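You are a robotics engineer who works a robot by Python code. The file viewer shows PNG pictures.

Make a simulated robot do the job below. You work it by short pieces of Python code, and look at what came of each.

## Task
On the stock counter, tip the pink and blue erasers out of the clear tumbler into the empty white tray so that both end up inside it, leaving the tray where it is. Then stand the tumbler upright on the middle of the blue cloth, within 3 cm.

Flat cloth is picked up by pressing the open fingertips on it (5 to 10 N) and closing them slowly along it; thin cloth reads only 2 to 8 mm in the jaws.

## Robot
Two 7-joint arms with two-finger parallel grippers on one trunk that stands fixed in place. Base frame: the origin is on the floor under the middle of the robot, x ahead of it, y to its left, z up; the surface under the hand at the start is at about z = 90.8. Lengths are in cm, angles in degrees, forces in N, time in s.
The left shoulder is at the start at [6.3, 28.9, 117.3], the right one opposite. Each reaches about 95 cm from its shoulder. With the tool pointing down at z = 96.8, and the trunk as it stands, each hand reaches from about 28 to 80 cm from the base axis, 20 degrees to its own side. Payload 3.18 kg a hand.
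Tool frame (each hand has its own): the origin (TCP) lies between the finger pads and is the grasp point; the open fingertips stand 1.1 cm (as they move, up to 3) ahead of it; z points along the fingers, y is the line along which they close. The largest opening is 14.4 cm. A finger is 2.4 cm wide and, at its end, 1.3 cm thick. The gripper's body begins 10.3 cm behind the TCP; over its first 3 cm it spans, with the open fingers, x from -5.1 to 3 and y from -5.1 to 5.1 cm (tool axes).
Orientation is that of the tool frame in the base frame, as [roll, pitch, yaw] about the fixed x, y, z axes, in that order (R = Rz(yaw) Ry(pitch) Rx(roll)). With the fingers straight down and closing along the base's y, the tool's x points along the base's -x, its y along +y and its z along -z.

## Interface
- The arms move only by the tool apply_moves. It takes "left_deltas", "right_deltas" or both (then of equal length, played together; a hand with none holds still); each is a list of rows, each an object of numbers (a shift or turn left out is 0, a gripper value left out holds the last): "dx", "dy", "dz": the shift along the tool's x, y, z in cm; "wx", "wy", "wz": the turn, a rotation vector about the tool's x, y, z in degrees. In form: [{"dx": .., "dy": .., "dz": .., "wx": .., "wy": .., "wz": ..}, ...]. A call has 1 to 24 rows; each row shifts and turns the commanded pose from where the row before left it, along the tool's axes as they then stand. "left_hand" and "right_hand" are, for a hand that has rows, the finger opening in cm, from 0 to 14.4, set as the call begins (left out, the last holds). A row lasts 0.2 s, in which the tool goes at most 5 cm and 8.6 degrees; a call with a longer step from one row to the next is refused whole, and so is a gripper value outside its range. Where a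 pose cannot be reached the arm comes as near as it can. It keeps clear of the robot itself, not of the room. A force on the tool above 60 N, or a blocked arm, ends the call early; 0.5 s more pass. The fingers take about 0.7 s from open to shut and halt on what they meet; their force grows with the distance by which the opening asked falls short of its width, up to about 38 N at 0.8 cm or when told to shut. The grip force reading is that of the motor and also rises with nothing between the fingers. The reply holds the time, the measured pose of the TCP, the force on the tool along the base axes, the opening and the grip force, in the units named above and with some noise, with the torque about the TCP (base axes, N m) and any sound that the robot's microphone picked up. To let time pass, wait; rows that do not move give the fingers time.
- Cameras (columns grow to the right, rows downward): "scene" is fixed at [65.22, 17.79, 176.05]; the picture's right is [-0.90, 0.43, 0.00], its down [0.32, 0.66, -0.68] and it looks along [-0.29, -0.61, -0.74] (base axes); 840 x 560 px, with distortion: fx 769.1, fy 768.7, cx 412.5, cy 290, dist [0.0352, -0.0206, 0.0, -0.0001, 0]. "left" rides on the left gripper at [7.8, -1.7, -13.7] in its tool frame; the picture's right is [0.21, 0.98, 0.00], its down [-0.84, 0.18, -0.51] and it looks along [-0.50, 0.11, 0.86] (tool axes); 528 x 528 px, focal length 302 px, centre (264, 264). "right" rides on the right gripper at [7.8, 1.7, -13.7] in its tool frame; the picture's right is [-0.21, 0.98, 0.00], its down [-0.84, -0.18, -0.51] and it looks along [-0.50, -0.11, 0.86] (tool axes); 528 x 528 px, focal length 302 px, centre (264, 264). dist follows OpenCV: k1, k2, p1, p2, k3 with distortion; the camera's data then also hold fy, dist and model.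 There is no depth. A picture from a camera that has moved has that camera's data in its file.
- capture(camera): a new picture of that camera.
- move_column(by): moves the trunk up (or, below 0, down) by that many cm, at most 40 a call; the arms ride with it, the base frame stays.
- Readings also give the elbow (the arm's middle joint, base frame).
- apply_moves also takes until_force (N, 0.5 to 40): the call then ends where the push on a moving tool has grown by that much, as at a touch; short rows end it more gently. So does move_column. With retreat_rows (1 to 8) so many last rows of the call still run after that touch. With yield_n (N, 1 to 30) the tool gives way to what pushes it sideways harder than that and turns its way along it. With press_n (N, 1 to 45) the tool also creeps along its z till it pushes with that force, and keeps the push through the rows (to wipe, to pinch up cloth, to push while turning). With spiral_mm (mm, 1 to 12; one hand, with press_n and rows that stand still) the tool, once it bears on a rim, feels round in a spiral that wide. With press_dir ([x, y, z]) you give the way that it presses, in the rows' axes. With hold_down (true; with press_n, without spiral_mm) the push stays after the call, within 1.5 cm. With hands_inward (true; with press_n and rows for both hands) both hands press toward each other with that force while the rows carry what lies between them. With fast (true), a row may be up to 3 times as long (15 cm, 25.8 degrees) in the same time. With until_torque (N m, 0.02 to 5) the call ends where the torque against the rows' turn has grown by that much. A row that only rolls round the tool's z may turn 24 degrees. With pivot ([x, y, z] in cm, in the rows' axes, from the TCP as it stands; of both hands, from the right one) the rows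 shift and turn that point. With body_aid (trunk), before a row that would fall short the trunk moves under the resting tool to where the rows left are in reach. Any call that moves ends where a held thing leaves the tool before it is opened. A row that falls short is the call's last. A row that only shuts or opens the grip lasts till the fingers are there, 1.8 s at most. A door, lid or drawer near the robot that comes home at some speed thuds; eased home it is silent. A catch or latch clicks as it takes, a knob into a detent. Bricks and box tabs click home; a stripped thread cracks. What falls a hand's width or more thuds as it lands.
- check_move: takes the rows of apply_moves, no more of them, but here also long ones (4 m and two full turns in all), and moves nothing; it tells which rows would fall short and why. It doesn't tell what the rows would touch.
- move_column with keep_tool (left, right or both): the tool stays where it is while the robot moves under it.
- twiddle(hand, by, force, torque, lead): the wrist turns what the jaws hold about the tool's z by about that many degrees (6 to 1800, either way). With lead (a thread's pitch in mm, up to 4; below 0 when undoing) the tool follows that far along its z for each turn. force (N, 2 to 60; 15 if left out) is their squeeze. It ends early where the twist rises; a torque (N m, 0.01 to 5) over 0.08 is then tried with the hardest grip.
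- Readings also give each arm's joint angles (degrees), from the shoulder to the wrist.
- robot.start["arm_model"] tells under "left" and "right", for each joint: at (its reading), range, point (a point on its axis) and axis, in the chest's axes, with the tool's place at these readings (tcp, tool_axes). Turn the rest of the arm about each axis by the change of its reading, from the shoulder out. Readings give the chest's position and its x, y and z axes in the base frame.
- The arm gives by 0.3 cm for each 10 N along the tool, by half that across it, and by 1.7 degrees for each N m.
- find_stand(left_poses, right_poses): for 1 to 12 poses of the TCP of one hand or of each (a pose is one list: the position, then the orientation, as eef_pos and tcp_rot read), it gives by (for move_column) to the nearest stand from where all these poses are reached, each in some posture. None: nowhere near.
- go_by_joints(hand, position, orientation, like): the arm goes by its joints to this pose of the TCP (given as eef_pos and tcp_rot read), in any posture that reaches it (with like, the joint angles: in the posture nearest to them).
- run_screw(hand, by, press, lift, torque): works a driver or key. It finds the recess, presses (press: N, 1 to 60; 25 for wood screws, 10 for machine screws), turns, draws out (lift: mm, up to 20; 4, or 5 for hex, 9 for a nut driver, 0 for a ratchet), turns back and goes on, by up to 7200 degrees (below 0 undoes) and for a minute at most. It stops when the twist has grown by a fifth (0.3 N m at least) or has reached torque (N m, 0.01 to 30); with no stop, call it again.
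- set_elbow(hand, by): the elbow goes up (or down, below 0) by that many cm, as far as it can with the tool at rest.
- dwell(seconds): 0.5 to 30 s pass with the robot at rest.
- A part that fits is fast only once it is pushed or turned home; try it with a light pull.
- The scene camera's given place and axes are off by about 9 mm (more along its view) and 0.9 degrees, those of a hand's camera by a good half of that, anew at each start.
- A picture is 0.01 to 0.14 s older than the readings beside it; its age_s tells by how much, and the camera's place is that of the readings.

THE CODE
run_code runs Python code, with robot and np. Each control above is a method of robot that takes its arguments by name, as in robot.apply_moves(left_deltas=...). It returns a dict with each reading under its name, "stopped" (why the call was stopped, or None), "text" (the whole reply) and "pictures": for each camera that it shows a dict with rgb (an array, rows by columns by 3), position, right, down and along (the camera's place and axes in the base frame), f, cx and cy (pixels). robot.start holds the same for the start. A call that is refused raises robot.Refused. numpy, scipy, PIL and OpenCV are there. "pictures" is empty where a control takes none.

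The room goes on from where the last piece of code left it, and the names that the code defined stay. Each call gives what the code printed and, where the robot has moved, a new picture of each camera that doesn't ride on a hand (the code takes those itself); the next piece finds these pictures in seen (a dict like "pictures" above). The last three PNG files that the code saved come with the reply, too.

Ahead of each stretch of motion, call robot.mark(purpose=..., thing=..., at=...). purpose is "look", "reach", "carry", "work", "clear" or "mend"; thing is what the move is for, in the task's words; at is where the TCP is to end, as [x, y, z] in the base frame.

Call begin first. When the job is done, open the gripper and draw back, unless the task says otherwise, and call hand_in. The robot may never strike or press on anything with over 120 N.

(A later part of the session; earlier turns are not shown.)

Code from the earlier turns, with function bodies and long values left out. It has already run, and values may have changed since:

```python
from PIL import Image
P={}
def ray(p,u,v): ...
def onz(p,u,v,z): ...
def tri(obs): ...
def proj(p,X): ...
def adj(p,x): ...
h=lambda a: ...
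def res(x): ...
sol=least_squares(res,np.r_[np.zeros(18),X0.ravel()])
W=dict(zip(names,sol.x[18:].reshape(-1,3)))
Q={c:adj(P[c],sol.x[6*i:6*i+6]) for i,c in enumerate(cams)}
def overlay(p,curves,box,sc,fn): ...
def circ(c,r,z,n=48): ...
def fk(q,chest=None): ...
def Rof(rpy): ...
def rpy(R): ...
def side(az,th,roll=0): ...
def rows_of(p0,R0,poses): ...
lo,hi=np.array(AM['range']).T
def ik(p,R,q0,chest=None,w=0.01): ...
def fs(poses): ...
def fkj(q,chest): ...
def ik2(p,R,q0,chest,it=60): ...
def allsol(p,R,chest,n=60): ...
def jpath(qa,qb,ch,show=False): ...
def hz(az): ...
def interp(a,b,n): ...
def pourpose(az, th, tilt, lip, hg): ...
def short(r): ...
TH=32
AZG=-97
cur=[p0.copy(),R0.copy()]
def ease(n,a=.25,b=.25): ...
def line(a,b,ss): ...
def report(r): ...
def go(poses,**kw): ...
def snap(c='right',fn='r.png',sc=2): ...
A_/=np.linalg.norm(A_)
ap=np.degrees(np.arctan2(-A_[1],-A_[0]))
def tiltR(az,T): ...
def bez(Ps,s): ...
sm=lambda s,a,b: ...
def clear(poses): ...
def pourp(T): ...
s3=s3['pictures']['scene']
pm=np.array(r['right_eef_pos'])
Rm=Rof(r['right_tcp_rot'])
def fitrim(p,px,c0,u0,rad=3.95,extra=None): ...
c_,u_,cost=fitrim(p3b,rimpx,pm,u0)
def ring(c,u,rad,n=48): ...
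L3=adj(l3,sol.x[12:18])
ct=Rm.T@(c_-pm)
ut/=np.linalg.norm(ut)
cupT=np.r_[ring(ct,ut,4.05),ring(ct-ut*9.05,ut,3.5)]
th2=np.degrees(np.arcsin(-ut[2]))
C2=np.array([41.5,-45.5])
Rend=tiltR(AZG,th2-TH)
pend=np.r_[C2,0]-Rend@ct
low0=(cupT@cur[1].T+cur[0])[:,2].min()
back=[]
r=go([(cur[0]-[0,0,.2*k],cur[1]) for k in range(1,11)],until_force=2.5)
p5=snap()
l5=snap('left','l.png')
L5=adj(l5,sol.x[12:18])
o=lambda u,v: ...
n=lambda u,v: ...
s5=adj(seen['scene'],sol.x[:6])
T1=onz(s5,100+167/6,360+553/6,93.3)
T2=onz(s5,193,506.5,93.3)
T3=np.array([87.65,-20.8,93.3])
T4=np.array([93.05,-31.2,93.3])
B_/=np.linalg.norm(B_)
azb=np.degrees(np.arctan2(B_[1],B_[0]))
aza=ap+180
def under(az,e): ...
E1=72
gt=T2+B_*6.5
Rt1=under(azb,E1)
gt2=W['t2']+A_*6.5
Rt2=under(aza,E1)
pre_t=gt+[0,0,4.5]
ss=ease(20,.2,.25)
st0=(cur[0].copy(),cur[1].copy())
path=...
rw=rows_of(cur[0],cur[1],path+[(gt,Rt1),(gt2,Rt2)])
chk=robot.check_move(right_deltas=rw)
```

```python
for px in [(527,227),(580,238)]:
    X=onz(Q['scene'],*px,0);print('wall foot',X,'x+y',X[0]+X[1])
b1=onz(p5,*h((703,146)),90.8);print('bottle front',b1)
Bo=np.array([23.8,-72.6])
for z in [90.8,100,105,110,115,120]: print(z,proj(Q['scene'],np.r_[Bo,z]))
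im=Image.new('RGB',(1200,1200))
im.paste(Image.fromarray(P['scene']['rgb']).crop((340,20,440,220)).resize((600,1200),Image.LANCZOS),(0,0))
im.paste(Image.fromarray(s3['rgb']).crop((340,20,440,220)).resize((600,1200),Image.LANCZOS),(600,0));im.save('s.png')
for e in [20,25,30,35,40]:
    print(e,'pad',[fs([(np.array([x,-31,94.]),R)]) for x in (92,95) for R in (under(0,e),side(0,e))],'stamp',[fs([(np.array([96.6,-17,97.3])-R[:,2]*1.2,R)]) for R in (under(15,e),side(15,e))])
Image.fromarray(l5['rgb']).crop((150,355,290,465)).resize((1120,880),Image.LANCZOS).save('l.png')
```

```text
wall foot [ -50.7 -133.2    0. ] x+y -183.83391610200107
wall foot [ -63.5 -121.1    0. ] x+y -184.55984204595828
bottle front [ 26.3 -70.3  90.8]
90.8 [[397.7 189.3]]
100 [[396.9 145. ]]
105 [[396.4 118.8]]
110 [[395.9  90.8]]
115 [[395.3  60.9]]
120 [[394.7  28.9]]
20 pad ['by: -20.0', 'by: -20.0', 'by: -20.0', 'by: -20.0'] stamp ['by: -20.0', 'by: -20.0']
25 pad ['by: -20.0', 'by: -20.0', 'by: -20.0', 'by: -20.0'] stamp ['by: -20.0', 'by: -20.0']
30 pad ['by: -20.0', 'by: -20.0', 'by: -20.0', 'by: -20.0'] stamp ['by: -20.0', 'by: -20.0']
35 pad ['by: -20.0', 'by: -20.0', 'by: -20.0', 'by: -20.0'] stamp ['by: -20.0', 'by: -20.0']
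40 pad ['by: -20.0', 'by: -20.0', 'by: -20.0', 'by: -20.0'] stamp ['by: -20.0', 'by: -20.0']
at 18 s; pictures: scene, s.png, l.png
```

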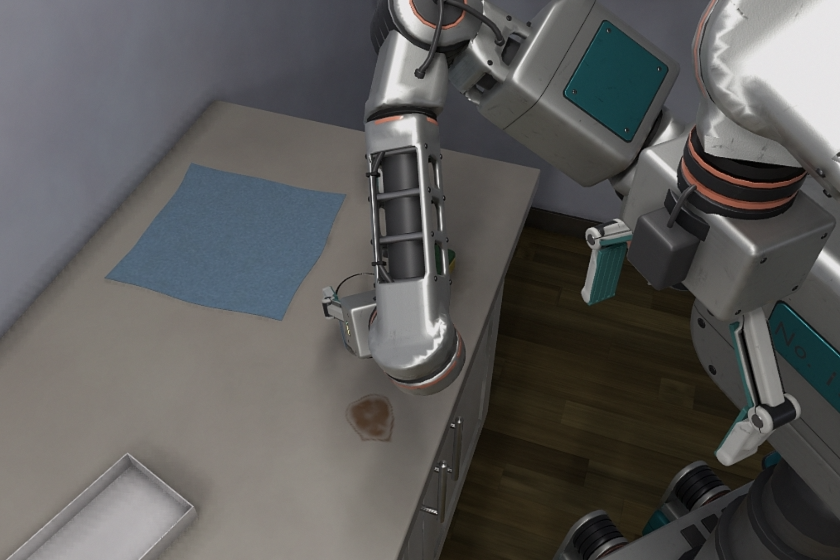

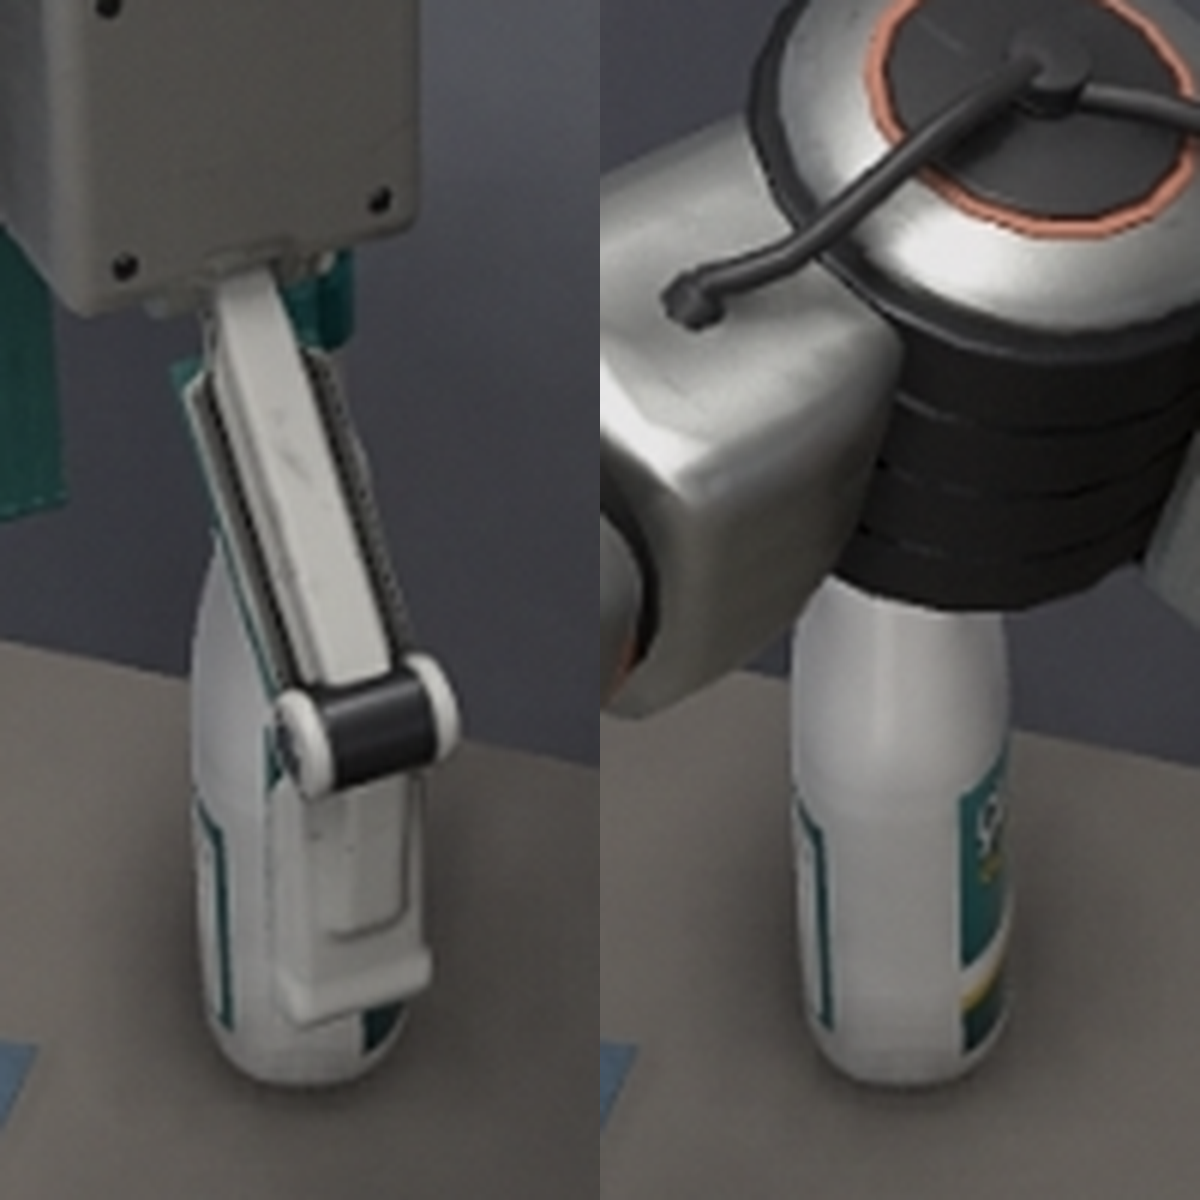

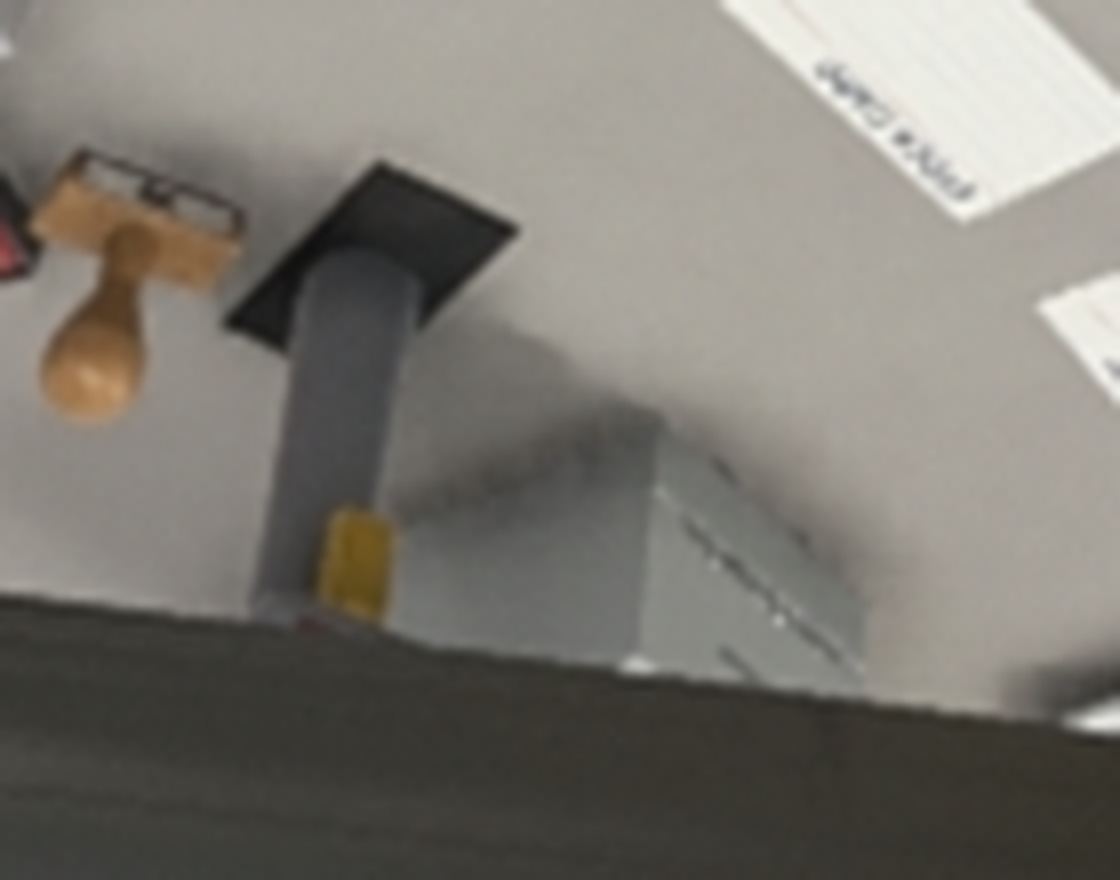

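```python
for y in [-17,-29,-50]:
    print(y,[(x,fs([(np.array([x,y,96.8]),under(0,90))])[4:]) for x in range(60,100,3)])
for y in [-17,-31]:
    print('e40',y,[(x,fs([(np.array([x,y,95.]),under(0,40))])[4:]) for x in range(76,114,3)])
print(fs([(gt,Rt1),(gt2,Rt2)]))
for E in [72,60,50,40]:
  for d in [2.5,6.5]:
    g=T2+B_*d;g[2]=94.75
    print(E,d,short(robot.check_move(right_deltas=rows_of(cur[0],cur[1],[(cur[0]+[2,2,5],cur[1]),(g+[0,0,4],under(azb,E)),(g,under(azb,E))]))))
```

```text
-17 [(60, '0.0'), (63, '-10.0'), (66, '-20.0'), (69, '-20.0'), (72, '-20.0'), (75, '-20.0'), (78, '-20.0'), (81, 'None'), (84, 'None'), (87, 'None'), (90, 'None'), (93, 'None'), (96, 'None'), (99, 'None')]
-29 [(60, '0.0'), (63, '-10.0'), (66, '-10.0'), (69, '-20.0'), (72, '-20.0'), (75, '-20.0'), (78, '-20.0'), (81, 'None'), (84, 'None'), (87, 'None'), (90, 'None'), (93, 'None'), (96, 'None'), (99, 'None')]
-50 [(60, '-10.0'), (63, '-20.0'), (66, '-20.0'), (69, '-20.0'), (72, '-20.0'), (75, '-20.0'), (78, 'None'), (81, 'None'), (84, 'None'), (87, 'None'), (90, 'None'), (93, 'None'), (96, 'None'), (99, 'None')]
e40 -17 [(76, '0.0'), (79, '0.0'), (82, '-10.0'), (85, '-10.0'), (88, '-20.0'), (91, '-20.0'), (94, '-20.0'), (97, '-20.0'), (100, '-20.0'), (103, 'None'), (106, 'None'), (109, 'None'), (112, 'None')]
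e40 -31 [(76, '0.0'), (79, '0.0'), (82, '-10.0'), (85, '-10.0'), (88, '-20.0'), (91, '-20.0'), (94, '-20.0'), (97, '-20.0'), (100, '-20.0'), (103, 'None'), (106, 'None'), (109, 'None'), (112, 'None')]
by: -20.0
72 2.5 every row is in reach
72 6.5 right hand would fall short: row 2, 3 (row 2: joint 1, 2 at its end (1 is at the shoulder); short by 8.9 cm and 21.0 degrees; another posture of the a
60 2.5 right hand would fall short: row 2, 3 (row 2: joint 1, 7 at its end (1 is at the shoulder); short by 1.8 cm and 5.0 degrees; another posture of the ar
60 6.5 every row is in reach
50 2.5 right hand would fall short: row 2, 3 (row 2: joint 1, 7 at its end (1 is at the shoulder); short by 4.3 cm and 14.0 degrees; another posture of the a
50 6.5 right hand would fall short: row 2, 3 (row 2: joint 1, 7 at its end (1 is at the shoulder); short by 4.2 cm and 12.0 degrees; another posture of the a
40 2.5 right hand would fall short: row 2, 3 (row 2: joint 1, 7 at its end (1 is at the shoulder); short by 6.0 cm and 21.0 degrees; another posture of the a
40 6.5 right hand would fall short: row 2, 3 (row 2: joint 1, 7 at its end (1 is at the shoulder); short by 6.7 cm and 21.0 degrees; another posture of the a
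at 18 s; pictures: scene
```

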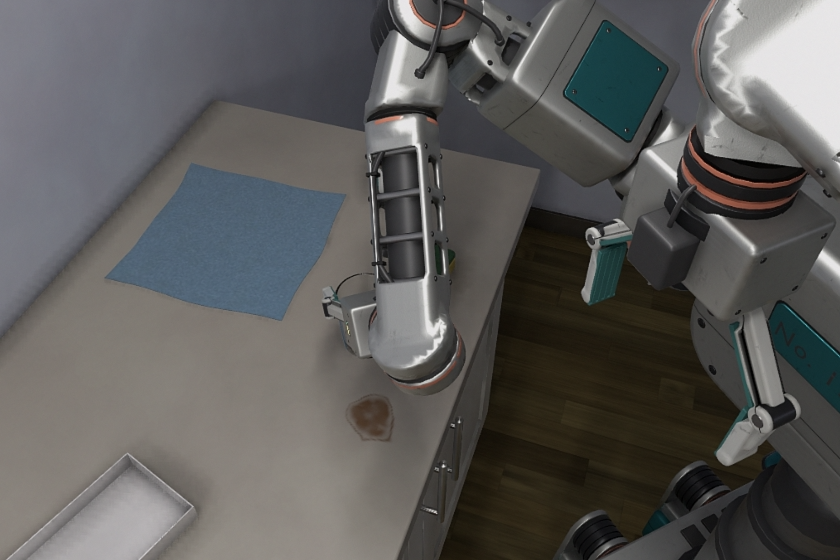

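```python
Bo=np.array([24.7,-72.5])
def chest_of(r): return (np.array(r['chest position']),np.array(r['chest axes']).T)
CH=chest_of(r);qn=np.array(r['right_joint angles'])
def cyl(X,c,rad,top): return np.hypot(np.maximum(0,np.linalg.norm(X[:,:2]-c,axis=1)-rad),np.maximum(0,X[:,2]-top)).min()
def clr(q,ch):
    T,R,pts,_=fkj(q,ch);s=np.linspace(0,1,12)[:,None]
    arm=np.r_[pts[1]+s*(pts[3]-pts[1]),pts[3]+s*(pts[5]-pts[3])];hand=pts[5]+s*(T-pts[5])
    return min(cyl(arm,Bo,4,117)-7,cyl(hand,Bo,4,117)-8),min(cyl(arm,C2,4,100)-7,cyl(hand,C2,4,100)-4)
def jp(qa,qb,ch,show=True):
    out=[]
    for s in np.linspace(0,1,9):
        q=qa+(qb-qa)*s;T,R,pts,_=fkj(q,ch);out.append(np.r_[T,clr(q,ch)])
        if show: print('    ',T,'elbow',pts[3],'z',R[:,2],np.array(clr(q,ch)))
    return np.array(out)
X1=(np.array([47,-41,110.]),line(cur,(pre_t,Rt1),[.4])[0][1])
q=qn.copy()
for p,R in line(cur,X1,np.linspace(0,1,10)): q,e,_=ik2(p,R,q,CH)
qa=q;print('qa',qa,e)
X2=(gt+[0,0,7],under(azb,62))
for seed in [[125,30,-125,60,-90,80,140],[110,35,-110,60,-90,80,140],[95,40,-95,60,-90,80,140]]:
    qb,e,pts=ik2(*X2,seed,CH);print('qb',qb,round(e,2),pts[3])
qb,e,pts=ik2(*X2,[120,30,-125,60,-90,80,140],CH)
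print('direct');jp(qa,qb,CH)
Xm=(np.array([50,-41,111.]),under(azb+15,62))
for seed in [[45,90,-30,120,-100,110,150],[90,75,-80,120,-100,110,150]]:
    qm,e,pts=ik2(*Xm,seed,CH);print('qm',qm,round(e,2));jp(qa,qm,CH);print();jp(qm,qb,CH)
```

```text
qa [ -43.   132.    58.   109.6 -129.6  139.9  118.1] 8.039927803478079e-05
qb [ 116.3   36.  -119.    75.5  -88.5   62.1  170.6] 0.0 [ 35.5 -48.1 128.1]
qb [ 111.4   37.8 -110.    75.5  -96.8   67.6  170.3] 0.0 [ 35.7 -48.9 125.8]
qb [ 106.    39.  -100.6   75.5 -104.9   73.4  169.3] 0.0 [ 35.9 -49.4 123.4]
direct
     [ 47. -41. 110.] elbow [ 26.5 -54.2 134.3] z [-0.1 -0.5 -0.9] [15.5  6.5]
     [ 45.2 -53.3 111. ] elbow [ 17.4 -59.5 134. ] z [-0.1 -0.3 -0.9] [13.2  8. ]
     [ 42.7 -61.1 107. ] elbow [ 10.7 -63.3 128.9] z [-0.  -0.1 -1. ] [7.9 9.6]
     [ 43.4 -62.5  99.4] elbow [  8.5 -65.2 121.4] z [ 0.1  0.1 -1. ] [-0.2  9.1]
     [ 48.4 -57.4  92.4] elbow [ 11.4 -65.  114.4] z [ 0.1  0.3 -0.9] [-3.4  5.7]
     [ 55.9 -47.8  89. ] elbow [ 18.2 -62.8 110.8] z [ 0.2  0.4 -0.9] [-0.6  6.3]
     [ 63.3 -37.2  89.9] elbow [ 26.3 -59.  112.1] z [ 0.2  0.5 -0.9] [2.6 5.6]
     [ 69.5 -29.4  94. ] elbow [ 32.9 -54.  118.3] z [ 0.3  0.4 -0.9] [ 9.3 10.4]
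     [ 75.5 -27.  101.8] elbow [ 35.5 -48.2 127.9] z [ 0.4  0.2 -0.9] [18.  19.5]
qm [  61.3   72.7  -24.2  114.4 -123.1  120.5  135.8] 0.0
     [ 47. -41. 110.] elbow [ 26.5 -54.2 134.3] z [-0.1 -0.5 -0.9] [15.5  6.5]
     [ 45.4 -47.3 112.8] elbow [ 20.5 -57.6 135.1] z [-0.1 -0.4 -0.9] [14.4  8.8]
     [ 43.3 -52.2 113.9] elbow [ 15.  -60.4 133.7] z [-0.  -0.4 -0.9] [13.3 10.2]
     [ 41.6 -55.2 113.3] elbow [ 10.8 -62.7 130.6] z [ 0.  -0.3 -1. ] [11.4 10.5]
     [ 41.1 -56.2 111.8] elbow [  8.4 -64.3 126.3] z [ 0.1 -0.1 -1. ] [8.6 9.5]
     [ 42.  -55.1 110. ] elbow [  8.1 -65.2 121.7] z [ 0.2 -0.  -1. ] [5.4 7.5]
     [ 44.3 -52.  109. ] elbow [  9.9 -65.3 117.5] z [ 0.3  0.1 -1. ] [2.6 5.5]
     [ 47.2 -47.1 109.2] elbow [ 13.4 -64.7 114.6] z [ 0.3  0.2 -0.9] [1.  5.4]
     [ 50. -41. 111.] elbow [ 18.  -63.3 113.4] z [ 0.3  0.3 -0.9] [0.4 8.4]

     [ 50. -41. 111.] elbow [ 18.  -63.3 113.4] z [ 0.3  0.3 -0.9] [0.4 8.4]
     [ 53.5 -37.4 109. ] elbow [ 21.2 -62.  113.2] z [ 0.3  0.4 -0.9] [0.1 9.8]
     [ 56.7 -33.6 107.2] elbow [ 24.3 -60.5 113.6] z [ 0.3  0.4 -0.9] [ 1.  12.9]
     [ 59.7 -29.9 105.3] elbow [ 27.2 -58.8 114.7] z [ 0.2  0.5 -0.9] [ 3.  12.3]
     [ 62.4 -26.8 103.6] elbow [ 29.8 -56.8 116.4] z [ 0.2  0.5 -0.9] [ 5.5 12.1]
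     [ 65.3 -24.7 102. ] elbow [ 32.1 -54.8 118.7] z [ 0.2  0.4 -0.9] [ 8.3 12.9]
     [ 68.3 -23.9 100.8] elbow [ 33.8 -52.6 121.4] z [ 0.3  0.4 -0.9] [11.4 14.7]
     [ 71.7 -24.7 100.6] elbow [ 34.9 -50.4 124.5] z [ 0.3  0.3 -0.9] [14.7 16.9]
     [ 75.5 -27.  101.8] elbow [ 35.5 -48.2 127.9] z [ 0.4  0.2 -0.9] [18.  19.5]
qm [ 100.4   81.1  -71.   114.4 -106.8  102.7  142.4] 0.0
     [ 47. -41. 110.] elbow [ 26.5 -54.2 134.3] z [-0.1 -0.5 -0.9] [15.5  6.5]
     [ 44.9 -48.7 113.5] elbow [ 19.3 -57.3 136.4] z [-0.1 -0.4 -0.9] [15.9  9.5]
     [ 42.  -54.5 114.7] elbow [ 12.5 -60.  135.5] z [-0.  -0.4 -0.9] [12.9 11.5]
     [ 39.7 -57.9 113.5] elbow [  7.5 -62.2 132.3] z [ 0.  -0.3 -1. ] [ 8.9 12. ]
     [ 39.3 -58.5 111.1] elbow [  4.8 -63.9 127.8] z [ 0.1 -0.1 -1. ] [ 8.2 10.4]
     [ 40.9 -56.4 108.8] elbow [  4.8 -65.  123.2] z [ 0.2  0.  -1. ] [6.7 7.2]
     [ 44.  -52.2 107.8] elbow [  7.  -65.4 119.7] z [ 0.3  0.2 -0.9] [4.  4.5]
     [ 47.3 -46.8 108.7] elbow [ 10.7 -65.2 118.4] z [ 0.3  0.3 -0.9] [2.6 4.9]
     [ 50. -41. 111.] elbow [ 14.6 -64.4 119.4] z [ 0.3  0.3 -0.9] [2.  8.4]

     [ 50. -41. 111.] elbow [ 14.6 -64.4 119.4] z [ 0.3  0.3 -0.9] [2.  8.4]
     [ 53.6 -38.6 109.8] elbow [ 18.1 -63.4 120. ] z [ 0.3  0.4 -0.9] [0.8 9.9]
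     [ 57.  -36.2 108.4] elbow [ 21.3 -62.  120.7] z [ 0.3  0.4 -0.9] [ 0.9 12.4]
     [ 60.2 -33.9 106.9] elbow [ 24.4 -60.4 121.6] z [ 0.3  0.4 -0.9] [ 2.3 15.2]
     [ 63.3 -31.8 105.3] elbow [ 27.2 -58.4 122.6] z [ 0.3  0.4 -0.9] [ 4.8 17.6]
     [ 66.4 -30.  103.9] elbow [ 29.8 -56.2 123.8] z [ 0.3  0.3 -0.9] [ 7.8 17.6]
     [ 69.4 -28.6 102.7] elbow [ 32.  -53.7 125.1] z [ 0.3  0.3 -0.9] [11.1 18.1]
     [ 72.4 -27.7 101.9] elbow [ 33.9 -51.1 126.5] z [ 0.4  0.3 -0.9] [14.5 18.5]
     [ 75.5 -27.  101.8] elbow [ 35.5 -48.2 127.9] z [ 0.4  0.2 -0.9] [18.  19.5]
at 18 s; pictures: none, as the robot has not moved
```

```python
best=[]
rng=np.random.default_rng(1)
Rtray=side(azb,62)
for k in range(900):
    x1=np.array([rng.uniform(41,48),rng.uniform(-45,-34),rng.uniform(108,118)]);f1=rng.uniform(.15,.5)
    X1=(x1,side(AZG+(azb-AZG)*f1,rng.uniform(45,70)))
    q=qn.copy()
    for p,R in line(cur,X1,[.33,.66,1]): q,e,_=ik2(p,R,q,CH,15)
    if e>.1: continue
    qa=q
    X2=(np.array([rng.uniform(48,70),rng.uniform(-38,-25),rng.uniform(106,118)]),side(rng.uniform(0,27),62))
    qb,e,pts=ik2(*X2,[rng.uniform(100,150),45,rng.uniform(-135,-80),105,-100,110,0],CH,20)
    if e>.1 or qb[1]>75 or (np.minimum(qb-lo,hi-qb)<5).any(): continue
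    o=jp(qa,qb,CH,False);dev,Ln,zmin,ang=jpath(qa,qb,CH)
    if dev>18.5 or zmin<min(x1[2],X2[0][2])-4: continue
    cb,ct_=o[:,3].min(),o[:,4].min()
    tot=Ln+np.linalg.norm(x1-cur[0])+np.linalg.norm(X2[0]-gt)
    best.append((min(cb,8)+min(ct_,5)-.08*tot,cb,ct_,dev,tot,X1,X2,qa,qb))
best.sort(key=lambda b:-b[0]);print(len(best))
for b in best[:8]: print(np.array(b[:5]),b[5][0],b[5][1][:,2],b[6][0],b[7],b[8])
if best: jp(best[0][7],best[0][8],CH)
```

```text
229
[ 2.   3.3  5.6 11.8 78.9] [ 45.1 -38.8 112.3] [ 0.3 -0.3 -0.9] [ 49.7 -36.5 114.5] [ -27.7  119.5   55.4  126.2 -117.5  116.2   61.9] [ 146.4   73.3 -115.4  121.8 -105.5   95.    -1.5]
[ 1.5  3.   4.7  9.4 78.1] [ 41.2 -43.4 109.5] [ 0.3 -0.6 -0.8] [ 49.  -36.3 117.7] [ -23.1  122.9   44.   139.  -135.   126.    84.9] [ 136.9   73.6  -99.7  118.5 -105.9  103.6  -11.3]
[ 1.3  2.5  9.   7.2 76.8] [ 42.  -43.  115.8] [ 0.2 -0.3 -0.9] [ 49.2 -37.3 117.9] [ -13.   114.8   46.5  125.6 -117.4  123.2   52.1] [ 128.5   73.6  -89.6  119.1 -112.9  109.3   -6. ]
[ 1.2  3.1  5.8 16.  85.9] [ 44.1 -37.2 111.2] [ 0.1 -0.3 -0.9] [ 49.7 -37.2 115.4] [ -35.4  125.7   60.7  123.8 -119.5  125.4   84.7] [ 137.6   74.7 -104.   120.7 -108.6  100.6   -4.6]
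[ 1.   2.8  6.8 13.9 85. ] [ 41.6 -35.6 116.6] [ 0.4 -0.4 -0.8] [ 54.  -37.9 113.7] [ -20.7  124.5   59.9  136.1 -119.6  120.5   67.4] [ 142.6   70.  -116.6  114.8 -105.4   90.7   -2.7]
[ 0.8  3.   5.  18.  89.6] [ 47.8 -37.6 111.9] [ 0.5 -0.5 -0.8] [ 50.3 -37.5 114. ] [ -29.8  129.    52.9  133.9 -133.3  115.6   77.9] [ 133.3   74.9 -101.4  121.6 -111.7  100.3   -0.7]
[ 0.8  1.5  5.5  5.9 71.6] [ 41.7 -44.3 111.3] [ 0.2 -0.3 -0.9] [ 51.7 -37.4 117.6] [ -16.4  111.8   44.2  130.3 -123.4  122.2   61.1] [ 132.6   68.4  -96.7  118.  -118.8  109.6   10.8]
[ 0.5  1.3  5.9  7.9 72.4] [ 45.8 -44.6 112.8] [ 0.3 -0.3 -0.9] [ 52.5 -37.5 114.6] [ -18.4  114.5   44.7  125.1 -122.5  115.7   54.2] [ 117.4   72.4  -84.3  117.2 -116.4  105.4   -5.2]
     [ 45.1 -38.8 112.3] elbow [ 18.2 -59.3 133.7] z [ 0.3 -0.3 -0.9] [12.8  8.8]
     [ 43.5 -45.4 113.7] elbow [ 11.5 -61.5 133. ] z [ 0.3 -0.2 -0.9] [13.7  9.7]
     [ 41.9 -49.4 113.1] elbow [  6.7 -63.3 129.6] z [ 0.3 -0.2 -0.9] [12.7  9.1]
     [ 41.8 -50.2 111.4] elbow [  4.8 -64.6 125.1] z [ 0.3 -0.  -0.9] [10.   7.4]
     [ 43.2 -48.2 109.9] elbow [  5.7 -65.3 121. ] z [ 0.4  0.1 -0.9] [7.  5.9]
     [ 45.4 -44.3 109.6] elbow [  8.7 -65.3 118.9] z [ 0.4  0.2 -0.9] [4.7 5.6]
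     [ 47.5 -40.1 110.5] elbow [ 12.3 -64.9 119.3] z [ 0.4  0.3 -0.9] [3.3 7.2]
     [ 48.9 -37.1 112.2] elbow [ 14.9 -64.1 122.3] z [ 0.4  0.2 -0.9] [ 3.4 10.2]
     [ 49.7 -36.5 114.5] elbow [ 15.3 -63.  127.1] z [ 0.4  0.2 -0.9] [ 6.8 12.7]
at 18 s; pictures: none, as the robot has not moved
```

```python
X1=(np.array([43.5,-40.5,113.]),side(-55,60))
st0=(cur[0].copy(),cur[1].copy())
path=[st0]*3+[(bez([st0[0],st0[0]+[0,.5,6],X1[0]],s),line(st0,X1,[s**1.5])[0][1]) for s in ease(11,.25,.25)]
rw=rows_of(cur[0],cur[1],path);print(max(np.linalg.norm([w['wx'],w['wy'],w['wz']]) for w in rw))
chk=robot.check_move(right_deltas=rw);print(chk['text'])
if 'every row' in chk['text']:
    robot.mark(purpose='mend',thing='clear tumbler',at=[float(v) for v in X1[0]])
    r=go(path[:1],right_hand=10.5)
    robot.mark(purpose='mend',thing='white tray',at=[float(v) for v in gt])
    if r['right_finger_gap']>9.5: r=go(path[3:])
    p6=snap()
    CH=chest_of(r);qa=np.array(r['right_joint angles'])
    X2=(np.array([50,-35.5,116.5]),side(15,62))
    qb,e,pts=ik2(*X2,[145,68,-115,120,-105,98,-3],CH);print(qb,e,jpath(qa,qb,CH));jp(qa,qb,CH)
```

```text
7.699210231563444
every row is in reach
stopped None t 18.6
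  right_eef_pos [41.52, -45.04, 101.06]
  right_tcp_rot [-179.4, -55.7, -97.9]
  right_contact_force [0.8, 0.1, 0.4]
  right_mean force [0.12, 0.19, -1.2]
  right_moment [-0.04, 0.0, 0.01]
  right_finger_gap 10.48
  right_grasp_force 0.0
  right_joint angles [-48.3, 142.8, 39.3, 124.4, -141.6, 139.7, 114.8]
  right_elbow [31.33, -49.56, 134.1]
  chest position [4.29, -0.06, 117.5]
  cmd-meas [0.0, -0.01, 0.0] [0.  0.1 0. ]
stopped None t 21.4
  right_eef_pos [43.58, -40.7, 113.02]
  right_tcp_rot [179.7, -30.1, -54.5]
  right_contact_force [0.6, 0.5, 0.0]
  right_moment [0.02, 0.05, -0.02]
  right_finger_gap 10.48
  right_grasp_force 0.1
  right_joint angles [-23.6, 122.1, 51.6, 130.9, -125.2, 122.4, 72.0]
  right_elbow [17.59, -58.81, 135.69]
  chest position [4.32, -0.07, 117.44]
  cmd-meas [-0.08, 0.2, -0.02] [ 0.2 -0.2 -0.3]
[ 146.9   69.6 -113.3  121.2 -106.9   97.8    5.9] 0.0006849861461498783 [ 11.2  34.7 109.8  93.3]
     [ 43.7 -40.7 113. ] elbow [ 17.8 -58.5 135.5] z [ 0.3 -0.4 -0.9] [14.9  9. ]
     [ 41.7 -47.2 114.2] elbow [ 10.7 -61.1 134.1] z [ 0.3 -0.4 -0.9] [15.1 10.2]
     [ 40.2 -50.8 113.3] elbow [  6.  -63.2 130.1] z [ 0.3 -0.3 -0.9] [13.5  9.4]
     [ 40.4 -51.1 111.3] elbow [  4.4 -64.6 125. ] z [ 0.3 -0.1 -0.9] [10.4  7.4]
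     [ 42.4 -48.5 109.9] elbow [  5.9 -65.3 120.7] z [ 0.4  0.  -0.9] [7.1 5.9]
     [ 45.1 -44.1 109.9] elbow [  9.5 -65.3 118.7] z [ 0.4  0.2 -0.9] [4.5 5.9]
     [ 47.5 -39.5 111.3] elbow [ 13.5 -64.7 119.7] z [ 0.4  0.2 -0.9] [3.  8.2]
     [ 49.1 -36.2 113.6] elbow [ 16.3 -63.5 123.4] z [ 0.4  0.2 -0.9] [ 3.5 11.8]
     [ 50.  -35.5 116.5] elbow [ 16.4 -62.1 128.9] z [ 0.5  0.1 -0.9] [ 8.1 14.9]
at 21 s; pictures: scene, r.png
```

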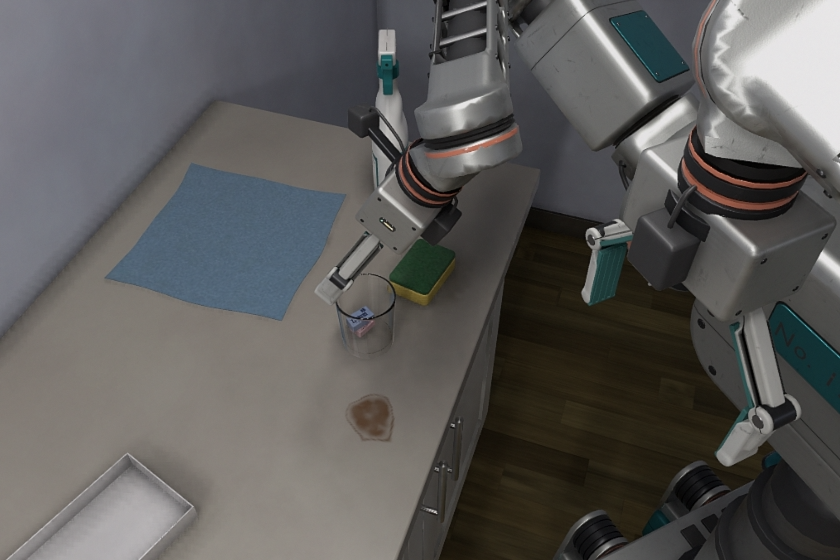

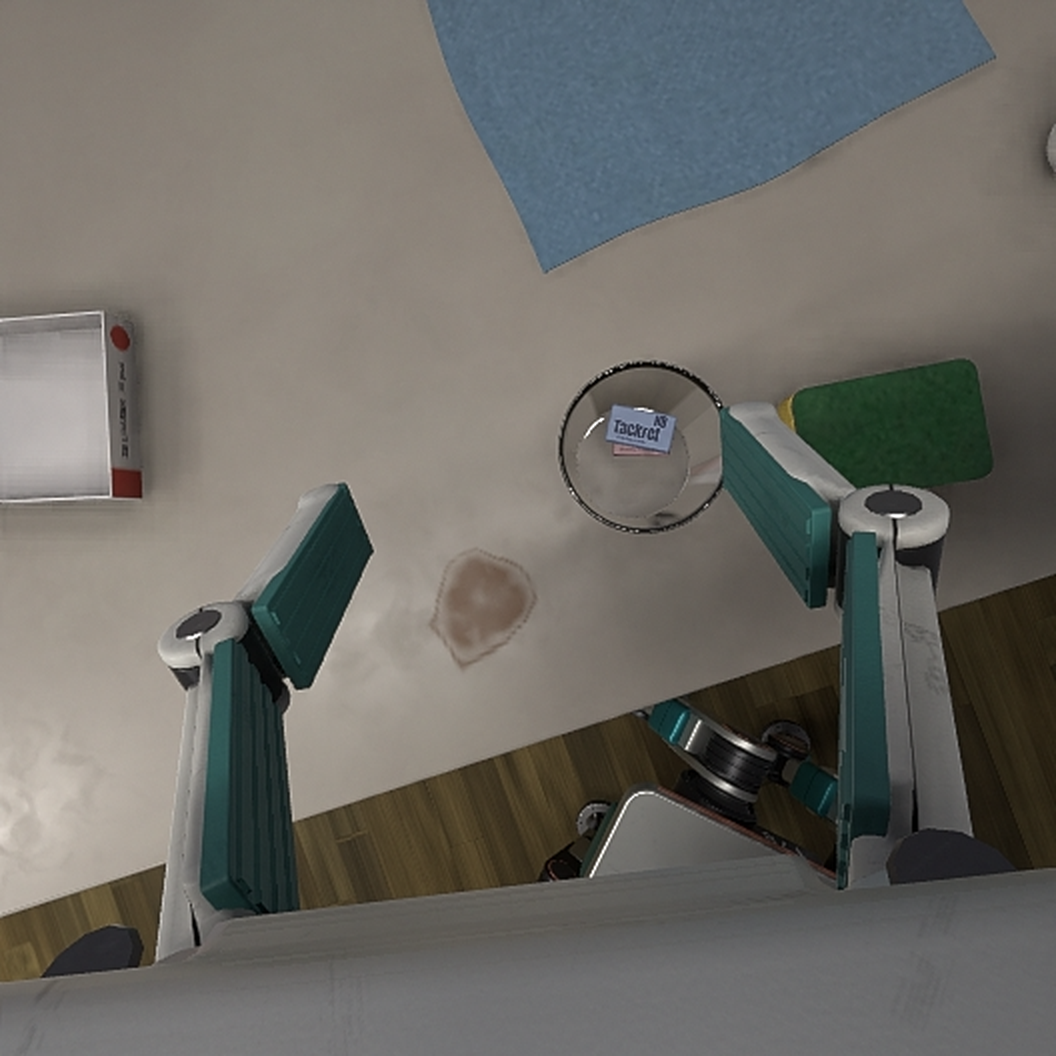

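```python
head=np.array([np.r_[Bo,117.3]+A_*t for t in np.linspace(-3.5,6,8)])
neck=np.array([np.r_[Bo,z] for z in np.linspace(92,116,8)])
overlay(adj(seen['scene'],sol.x[:6]),[head,neck],(340,10,440,210),5,'s.png')
def clr(q,ch):
    T,R,pts,_=fkj(q,ch);s=np.linspace(0,1,14)[:,None]
    arm=np.r_[pts[1]+s*(pts[3]-pts[1]),pts[3]+s*(pts[4]-pts[3]),pts[4]+s*(pts[5]-pts[4])];hand=pts[5]+s*(T-pts[5])
    d=lambda X,Y:np.linalg.norm(X[:,None]-Y[None],axis=2).min()
    return min(d(arm,head)-1.5-6,d(arm,neck)-3.5-6,d(hand,head)-9.5,d(hand,neck)-12),min(cyl(arm,C2,4,100)-7,cyl(hand,C2,4,100)-4)
for pos,az,th,seed in [([50,-35.5,116.5],15,62,[145,68,-115,120,-105,98,-3]),([48,-34,119],15,66,[150,72,-112,120,-105,98,-3]),([47,-35,121],15,68,[150,72,-110,120,-105,98,-3]),([47,-35,119],15,66,[155,75,-118,120,-105,98,-3])]:
    X2=(np.array(pos,float),side(az,th));qb,e,pts=ik2(*X2,seed,CH);o=jp(qa,qb,CH,False);print(pos,qb,jpath(qa,qb,CH),o[:,3],o[:,4].min())
```

```text
[50, -35.5, 116.5] [ 146.9   69.6 -113.3  121.2 -106.9   97.8    5.9] [ 11.2  34.7 109.8  93.3] [15.5 15.4 11.6 10.8  7.2  4.9  4.1  4.8  9. ] 5.8742283904242925
[48, -34, 119] [ 149.9   65.5 -112.4  119.1 -103.3  104.1    4.5] [ 10.8  35.3 110.5  98.4] [15.5 15.2 11.7 10.2  6.6  4.5  3.7  5.6 11.3] 6.451868165767536
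[47, -35, 121] [ 151.7   65.  -111.5  116.2 -103.1  110.1   -0.4] [ 11.1  35.5 111.1  99.8] [15.5 15.  11.4 10.2  6.6  4.4  3.8  6.  11.9] 7.149592676489476
[47, -35, 119] [ 155.1   67.  -117.3  120.2 -102.   103.6    3.4] [ 11.   34.9 110.5  98. ] [15.5 15.1 11.5 10.5  7.   4.8  4.2  6.  11.6] 6.499554659321262
at 21 s; pictures: s.png
```

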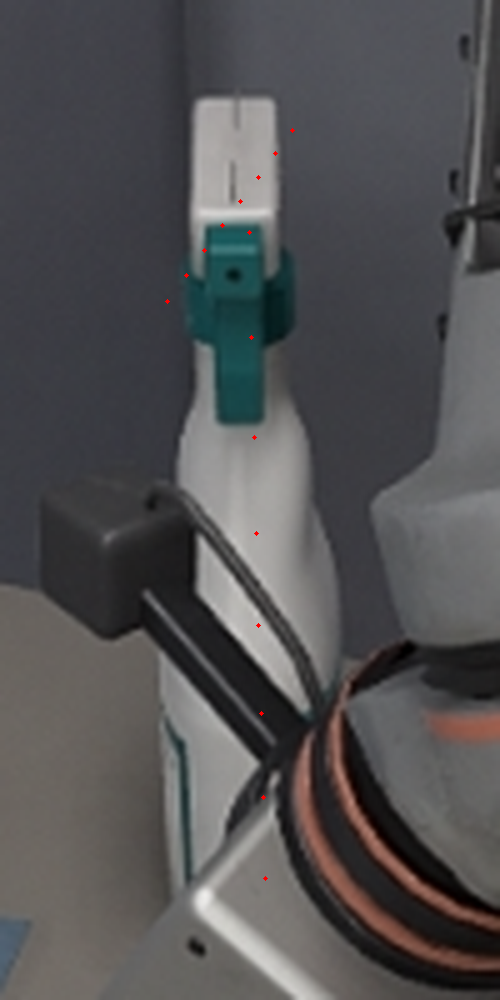

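```python
Bo=np.array([25.0,-72.5]);head=np.array([np.r_[Bo,118]+hz(66)*t for t in np.linspace(-3,6,8)]);neck=np.array([np.r_[Bo,z] for z in np.linspace(92,116,8)])
best=[]
for k in range(1500):
    X2=(np.array([rng.uniform(38,54),rng.uniform(-42,-27),rng.uniform(108,122)]),side(rng.uniform(-25,25),rng.uniform(55,75)))
    qb,e,pts=ik2(*X2,[rng.uniform(135,168),72,rng.uniform(-135,-100),125,-105,100,0],CH,20)
    if e>.1 or qb[1]>82 or (np.minimum(qb-lo,hi-qb)<6).any(): continue
    dev,Ln,zmin,ang=jpath(qa,qb,CH)
    if dev>17 or zmin<min(113,X2[0][2])-4: continue
    o=jp(qa,qb,CH,False);cb,ct_=o[:,3].min(),o[:,4].min()
    best.append((min(cb,8)+min(ct_,5)-.04*(Ln+np.linalg.norm(X2[0]-gt)),cb,ct_,dev,X2,qb))
best.sort(key=lambda b:-b[0])
for b in best[:8]: print(np.array(b[:4]),b[4][0],rpy(b[4][1]),b[5])
jp(qa,best[0][5],CH);
```

```text
[ 9.8  7.9  9.  11.6] [ 38.2 -34.8 121.1] [180.  -32.1  21.6] [ 161.8   80.8 -107.3  133.4 -101.2  111.6   -0.8]
[ 9.4  7.3  8.3 12.1] [ 42.  -37.5 117.9] [180.  -33.5   3.9] [ 159.6   79.9 -113.2  136.1 -114.2  110.3   16.4]
[ 9.3  7.3  8.1 11.9] [ 40.3 -36.4 117.7] [180.  -29.2   7.4] [ 161.5   78.4 -114.2  135.4 -109.2  111.8   13.2]
[ 9.3  7.2  6.5 12.7] [ 40.5 -38.4 114.4] [180.  -27.5   1. ] [ 156.    81.4 -113.3  137.6 -115.9  114.7   16.8]
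[ 9.3  7.3  8.9 12.3] [ 40.1 -38.4 119.8] [180.  -29.2  -0.2] [ 162.3   77.3 -112.2  132.8 -113.1  119.2   14.5]
[ 9.1  7.2  9.  12.2] [ 40.3 -38.1 121.2] [180.  -30.9  -1.3] [ 163.6   75.9 -111.9  132.2 -113.   119.    16.1]
[ 9.1  7.   6.8 12.5] [ 40.4 -38.7 115.6] [180.  -27.7  -5.9] [ 159.1   78.5 -115.1  136.9 -117.   117.5   22.8]
[ 8.9  6.9  8.2 12.1] [ 40.7 -37.9 118.8] [180.  -30.9  -7.3] [ 159.    75.3 -110.6  135.5 -116.8  119.    24.8]
     [ 43.7 -40.7 113. ] elbow [ 17.8 -58.5 135.5] z [ 0.3 -0.4 -0.9] [14.2  9. ]
     [ 40.7 -46.5 115.4] elbow [ 10.2 -60.6 135.1] z [ 0.3 -0.4 -0.9] [15.  11.4]
     [ 37.9 -49.6 115.7] elbow [  4.5 -62.5 131.6] z [ 0.3 -0.3 -0.9] [10.9 11.8]
     [ 36.7 -49.9 114.8] elbow [  1.9 -63.9 126.8] z [ 0.3 -0.2 -0.9] [10. 11.]
     [ 37.  -47.7 114.2] elbow [  2.2 -64.9 122.2] z [ 0.4 -0.  -0.9] [11.2 10.3]
     [ 38.1 -44.  114.8] elbow [  4.7 -65.4 119.5] z [ 0.4  0.1 -0.9] [ 9.9 10.8]
     [ 38.9 -39.9 116.5] elbow [  7.9 -65.4 119.2] z [ 0.5  0.2 -0.9] [ 8.3 12.6]
     [ 38.9 -36.6 118.8] elbow [ 10.2 -65.  121.4] z [ 0.5  0.2 -0.9] [ 7.9 15.5]
     [ 38.2 -34.8 121.1] elbow [ 10.4 -64.4 125.1] z [ 0.5  0.2 -0.8] [ 9.5 18.3]
at 21 s; pictures: none, as the robot has not moved
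```

```python
X2,qb=best[1][4],best[1][5]
robot.mark(purpose='mend',thing='white tray',at=[float(v) for v in X2[0]])
r=robot.go_by_joints(hand='right',position=[float(v) for v in X2[0]],orientation=[float(v) for v in rpy(X2[1])],like=[float(v) for v in qb])
cur[:]=[X2[0].copy(),X2[1].copy()];report(r)
print(onz(p6,*h((102,312)),93.3),onz(p6,*h((110,498)),93.3),T1,T2)
E1=65
gt=T2+B_*5.5;gt[2]=94.8;Rt1=side(azb,E1)
gt2=W['t2']+A_*5.5;gt2[2]=94.8;Rt2=side(aza,E1)
pre_t=gt-Rt1[:,2]*4.5
st0=(cur[0].copy(),cur[1].copy())
path=[(bez([st0[0],st0[0]+[20,9,-1],pre_t],s),line(st0,(pre_t,Rt1),[s])[0][1]) for s in ease(16,.25,.25)]
rw=rows_of(cur[0],cur[1],path+[(gt,Rt1),(gt2,Rt2)]);print(max(np.linalg.norm([w['dx'],w['dy'],w['dz']]) for w in rw[:16]))
print(robot.check_move(right_deltas=rw)['text'])
q=np.array(r['right_joint angles']);CH=chest_of(r)
for p,R in path+[(gt,Rt1)]+line((gt,Rt1),(gt2,Rt2),[.25,.5,.75,1]):
    q,e,pts=ik2(p,R,q,CH);print(p,q,pts[3],np.array(clr(q,CH)))
```

```text
stopped None t 28.8
  right_eef_pos [41.94, -37.6, 117.83]
  right_tcp_rot [180.0, -33.7, 3.7]
  right_contact_force [0.0, -0.8, -0.7]
  right_moment [0.02, 0.02, 0.02]
  right_finger_gap 10.48
  right_grasp_force 0.1
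  right_joint angles [154.5, 80.4, -107.9, 136.2, -115.3, 111.5, 16.0]
  right_elbow [11.45, -64.5, 124.85]
  chest position [4.29, -0.06, 117.5]
  cmd-meas [0.04, 0.1, 0.03] [-0.   0.2  0.2]
[ 75.2 -40.5  93.3] [ 69.9 -30.1  93.3] [ 74.9 -40.4  93.3] [ 69.7 -30.   93.3]
3.3335251014650007
every row is in reach
[ 42.4 -37.3 117.8] [ 154.    79.7 -108.1  135.7 -115.   110.7   16.2] [ 11.8 -64.2 125.1] [ 8.6 14.3]
[ 43.6 -36.8 117.7] [ 152.5   77.8 -108.5  134.2 -114.5  108.3   16.8] [ 12.6 -63.9 126. ] [ 8.6 14.4]
[ 45.7 -35.9 117.5] [ 150.1   74.8 -109.2  131.6 -113.7  104.5   17.5] [ 13.9 -63.3 127.2] [ 8.7 14.7]
[ 48.4 -34.7 117.1] [ 146.8   71.  -109.9  127.9 -112.7   99.9   17.9] [ 15.9 -62.4 128.5] [ 8.8 15.2]
[ 51.4 -33.6 116.3] [ 143.1   66.9 -110.4  123.6 -111.7   95.2   17.5] [ 18.1 -61.3 129.6] [ 8.5 16. ]
[ 54.3 -32.5 115.3] [ 139.5   63.3 -110.7  119.2 -110.6   91.2   16.5] [ 20.2 -60.1 130.3] [ 8.3 16.9]
[ 57.1 -31.5 114.1] [ 136.    59.9 -111.   114.8 -109.6   87.5   14.9] [ 22.3 -58.9 130.6] [ 8.3 18. ]
[ 59.7 -30.7 112.6] [ 132.4   56.8 -111.2  110.3 -108.5   84.2   12.9] [ 24.4 -57.8 130.6] [ 8.4 19.2]
[ 62.2 -30.  110.9] [ 128.9   53.9 -111.3  105.7 -107.2   81.1   10.5] [ 26.3 -56.6 130.3] [ 8.7 20.5]
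[ 64.6 -29.4 109. ] [ 125.4   51.1 -111.3  101.  -105.9   78.2    7.6] [ 28.2 -55.4 129.7] [ 9.  21.6]
[ 66.9 -29.  106.8] [ 121.8   48.5 -111.3   96.3 -104.5   75.5    4.4] [ 30.  -54.3 128.9] [ 9.5 22.4]
[ 69.  -28.7 104.4] [ 118.1   46.  -111.2   91.3 -102.9   73.     0.7] [ 31.6 -53.1 127.8] [10.1 20.8]
[ 70.8 -28.5 102.1] [ 114.8   43.8 -111.1   86.7 -101.4   71.    -2.8] [ 33.  -52.  126.7] [10.7 19.2]
[ 72.  -28.4 100.3] [ 112.4   42.2 -110.9   83.3 -100.2   69.6   -5.6] [ 34.  -51.2 125.7] [11.3 18.1]
[ 72.7 -28.4  99.3] [ 110.9   41.2 -110.8   81.2  -99.5   68.9   -7.4] [ 34.6 -50.7 125.1] [11.7 17.4]
[ 73.  -28.4  98.9] [ 110.4   40.9 -110.7   80.5  -99.2   68.6   -8. ] [ 34.7 -50.6 124.9] [11.8 17.1]
[ 74.6 -27.5  94.8] [ 105.6   38.  -110.6   76.1  -99.2   64.7   -7.6] [ 36.3 -49.  122.8] [13.1 14.4]
[ 69.6 -29.9  94.8] [ 108.1   47.1 -111.9   88.4 -100.7   64.1   -8.6] [ 32.6 -53.6 123.1] [ 7.7 13.6]
[ 64.5 -32.4  94.8] [ 110.6   55.9 -113.2   98.6 -101.7   64.5  -11.8] [ 28.4 -57.5 122.9] [ 3.3 12.5]
[ 59.4 -34.8  94.8] [ 113.2   64.8 -114.6  107.2 -102.3   66.   -17.1] [ 23.7 -60.6 122.3] [0.9 9.1]
[ 54.3 -37.3  94.8] [ 116.1   73.9 -116.1  114.4 -102.8   69.   -24.4] [ 18.6 -63.1 121. ] [-0.1  4.1]
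at 29 s; pictures: scene
```

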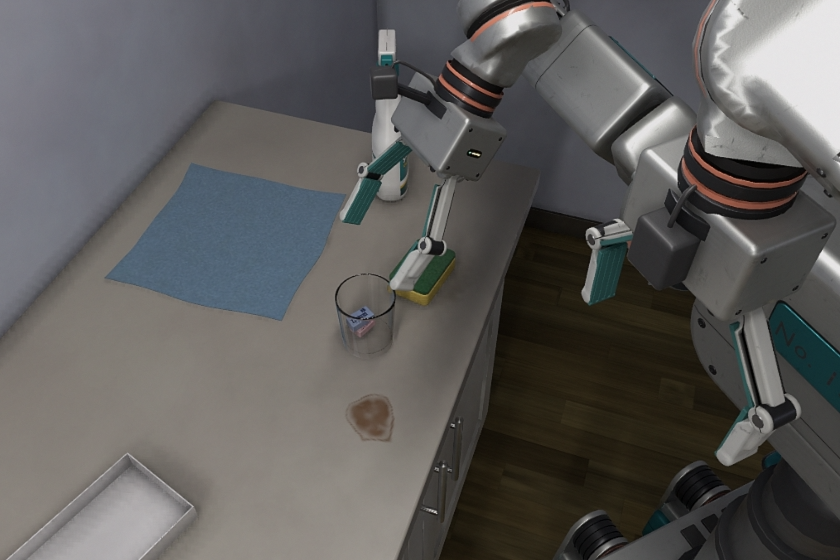

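```python
T2=np.array([69.8,-30.05,93.3])
E1=77;DD=7
gt=T2+B_*DD;gt[2]=94.8;Rt1=side(azb,E1)
gt2=W['t2']+A_*DD;gt2[2]=94.8;Rt2=side(aza,E1)
pre_t=gt-Rt1[:,2]*4.5
st0=(cur[0].copy(),cur[1].copy())
path=[(bez([st0[0],st0[0]+[22,10,-1],pre_t],s),line(st0,(pre_t,Rt1),[s])[0][1]) for s in ease(16,.25,.25)]
rw=rows_of(cur[0],cur[1],path+[(gt,Rt1),(gt2,Rt2)])
chk=robot.check_move(right_deltas=rw);print(chk['text'])
def sim(poses,r,every=3):
    q=np.array(r['right_joint angles']);ch=chest_of(r);m=99
    for i,(p,R) in enumerate(poses):
        q,e,pts=ik2(p,R,q,ch);c=np.array(clr(q,ch));m=min(m,c[0])
        if every and (i%every==0 or i==len(poses)-1): print(p,q,pts[3],c,round(e,1))
    return m
sim(path+[(gt,Rt1)]+line((gt,Rt1),(gt2,Rt2),[.25,.5,.75,1]),r)
if 'every row' in chk['text']:
    robot.mark(purpose='mend',thing='white tray',at=[float(v) for v in gt])
    r=go(path,right_hand=3.5);p7=snap()
    overlay(p7,[np.array([T2+B_*t for t in np.arange(0,20,1)]),np.array([T2+(T1-T2)*t for t in np.linspace(0,1,12)])],(0,0,528,528),2,'r.png')
```

```text
every row is in reach
[ 42.4 -37.3 117.8] [ 153.9   79.5 -108.1  135.6 -115.   110.7   16.2] [ 11.8 -64.2 125.2] [ 8.6 14.3] 0.0
[ 49.  -34.4 117.1] [ 146.1   68.6 -110.1  125.6 -111.8  100.5   17.1] [ 16.8 -61.7 129.5] [ 9.  15.5] 0.0
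[ 58.4 -30.9 114.1] [ 134.9   54.5 -111.3  108.1 -106.8   91.1   10.8] [ 24.6 -56.9 132.1] [10.1 19.2] 0.0
[ 66.5 -28.5 109.1] [ 124.4   42.6 -111.9   89.2 -101.7   86.4   -1.1] [ 31.5 -51.4 131.2] [13.3 23.3] 0.0
[ 72.9 -27.4 102.4] [ 113.9   31.8 -112.5   68.4  -96.8   85.   -16.5] [ 37.1 -45.6 127.7] [17.9 19.6] 0.0
[ 75.1 -27.3  99.2] [ 109.4   27.1 -112.6   58.7  -94.9   85.4  -24. ] [ 39.  -43.  125.5] [20.1 17.8] 0.0
[ 65.7 -31.6  94.8] [ 111.6   45.1 -114.9   86.9  -99.2   78.3  -19.5] [ 33.  -52.7 124.8] [ 9.3 15.4] 0.0
[ 55.4 -36.2  94.8] [ 118.4   62.4 -118.7  107.7 -103.4   80.2  -24.8] [ 24.4 -59.9 124.2] [2.4 7.2] 0.0
stopped None t 32.4
  right_eef_pos [75.19, -27.23, 99.23]
  right_tcp_rot [-179.9, -12.7, 27.2]
  right_contact_force [0.7, 0.3, -0.3]
  right_moment [0.0, 0.03, -0.01]
  right_finger_gap 3.51
  right_grasp_force 0.0
  right_joint angles [107.6, 27.2, -109.0, 57.6, -98.5, 88.0, -25.1]
  right_elbow [39.36, -42.86, 125.13]
  chest position [4.23, 0.07, 117.52]
  cmd-meas [-0.05, -0.1, -0.05] [ 0.  -0.3 -0.2]
at 32 s; pictures: scene, r.png
```

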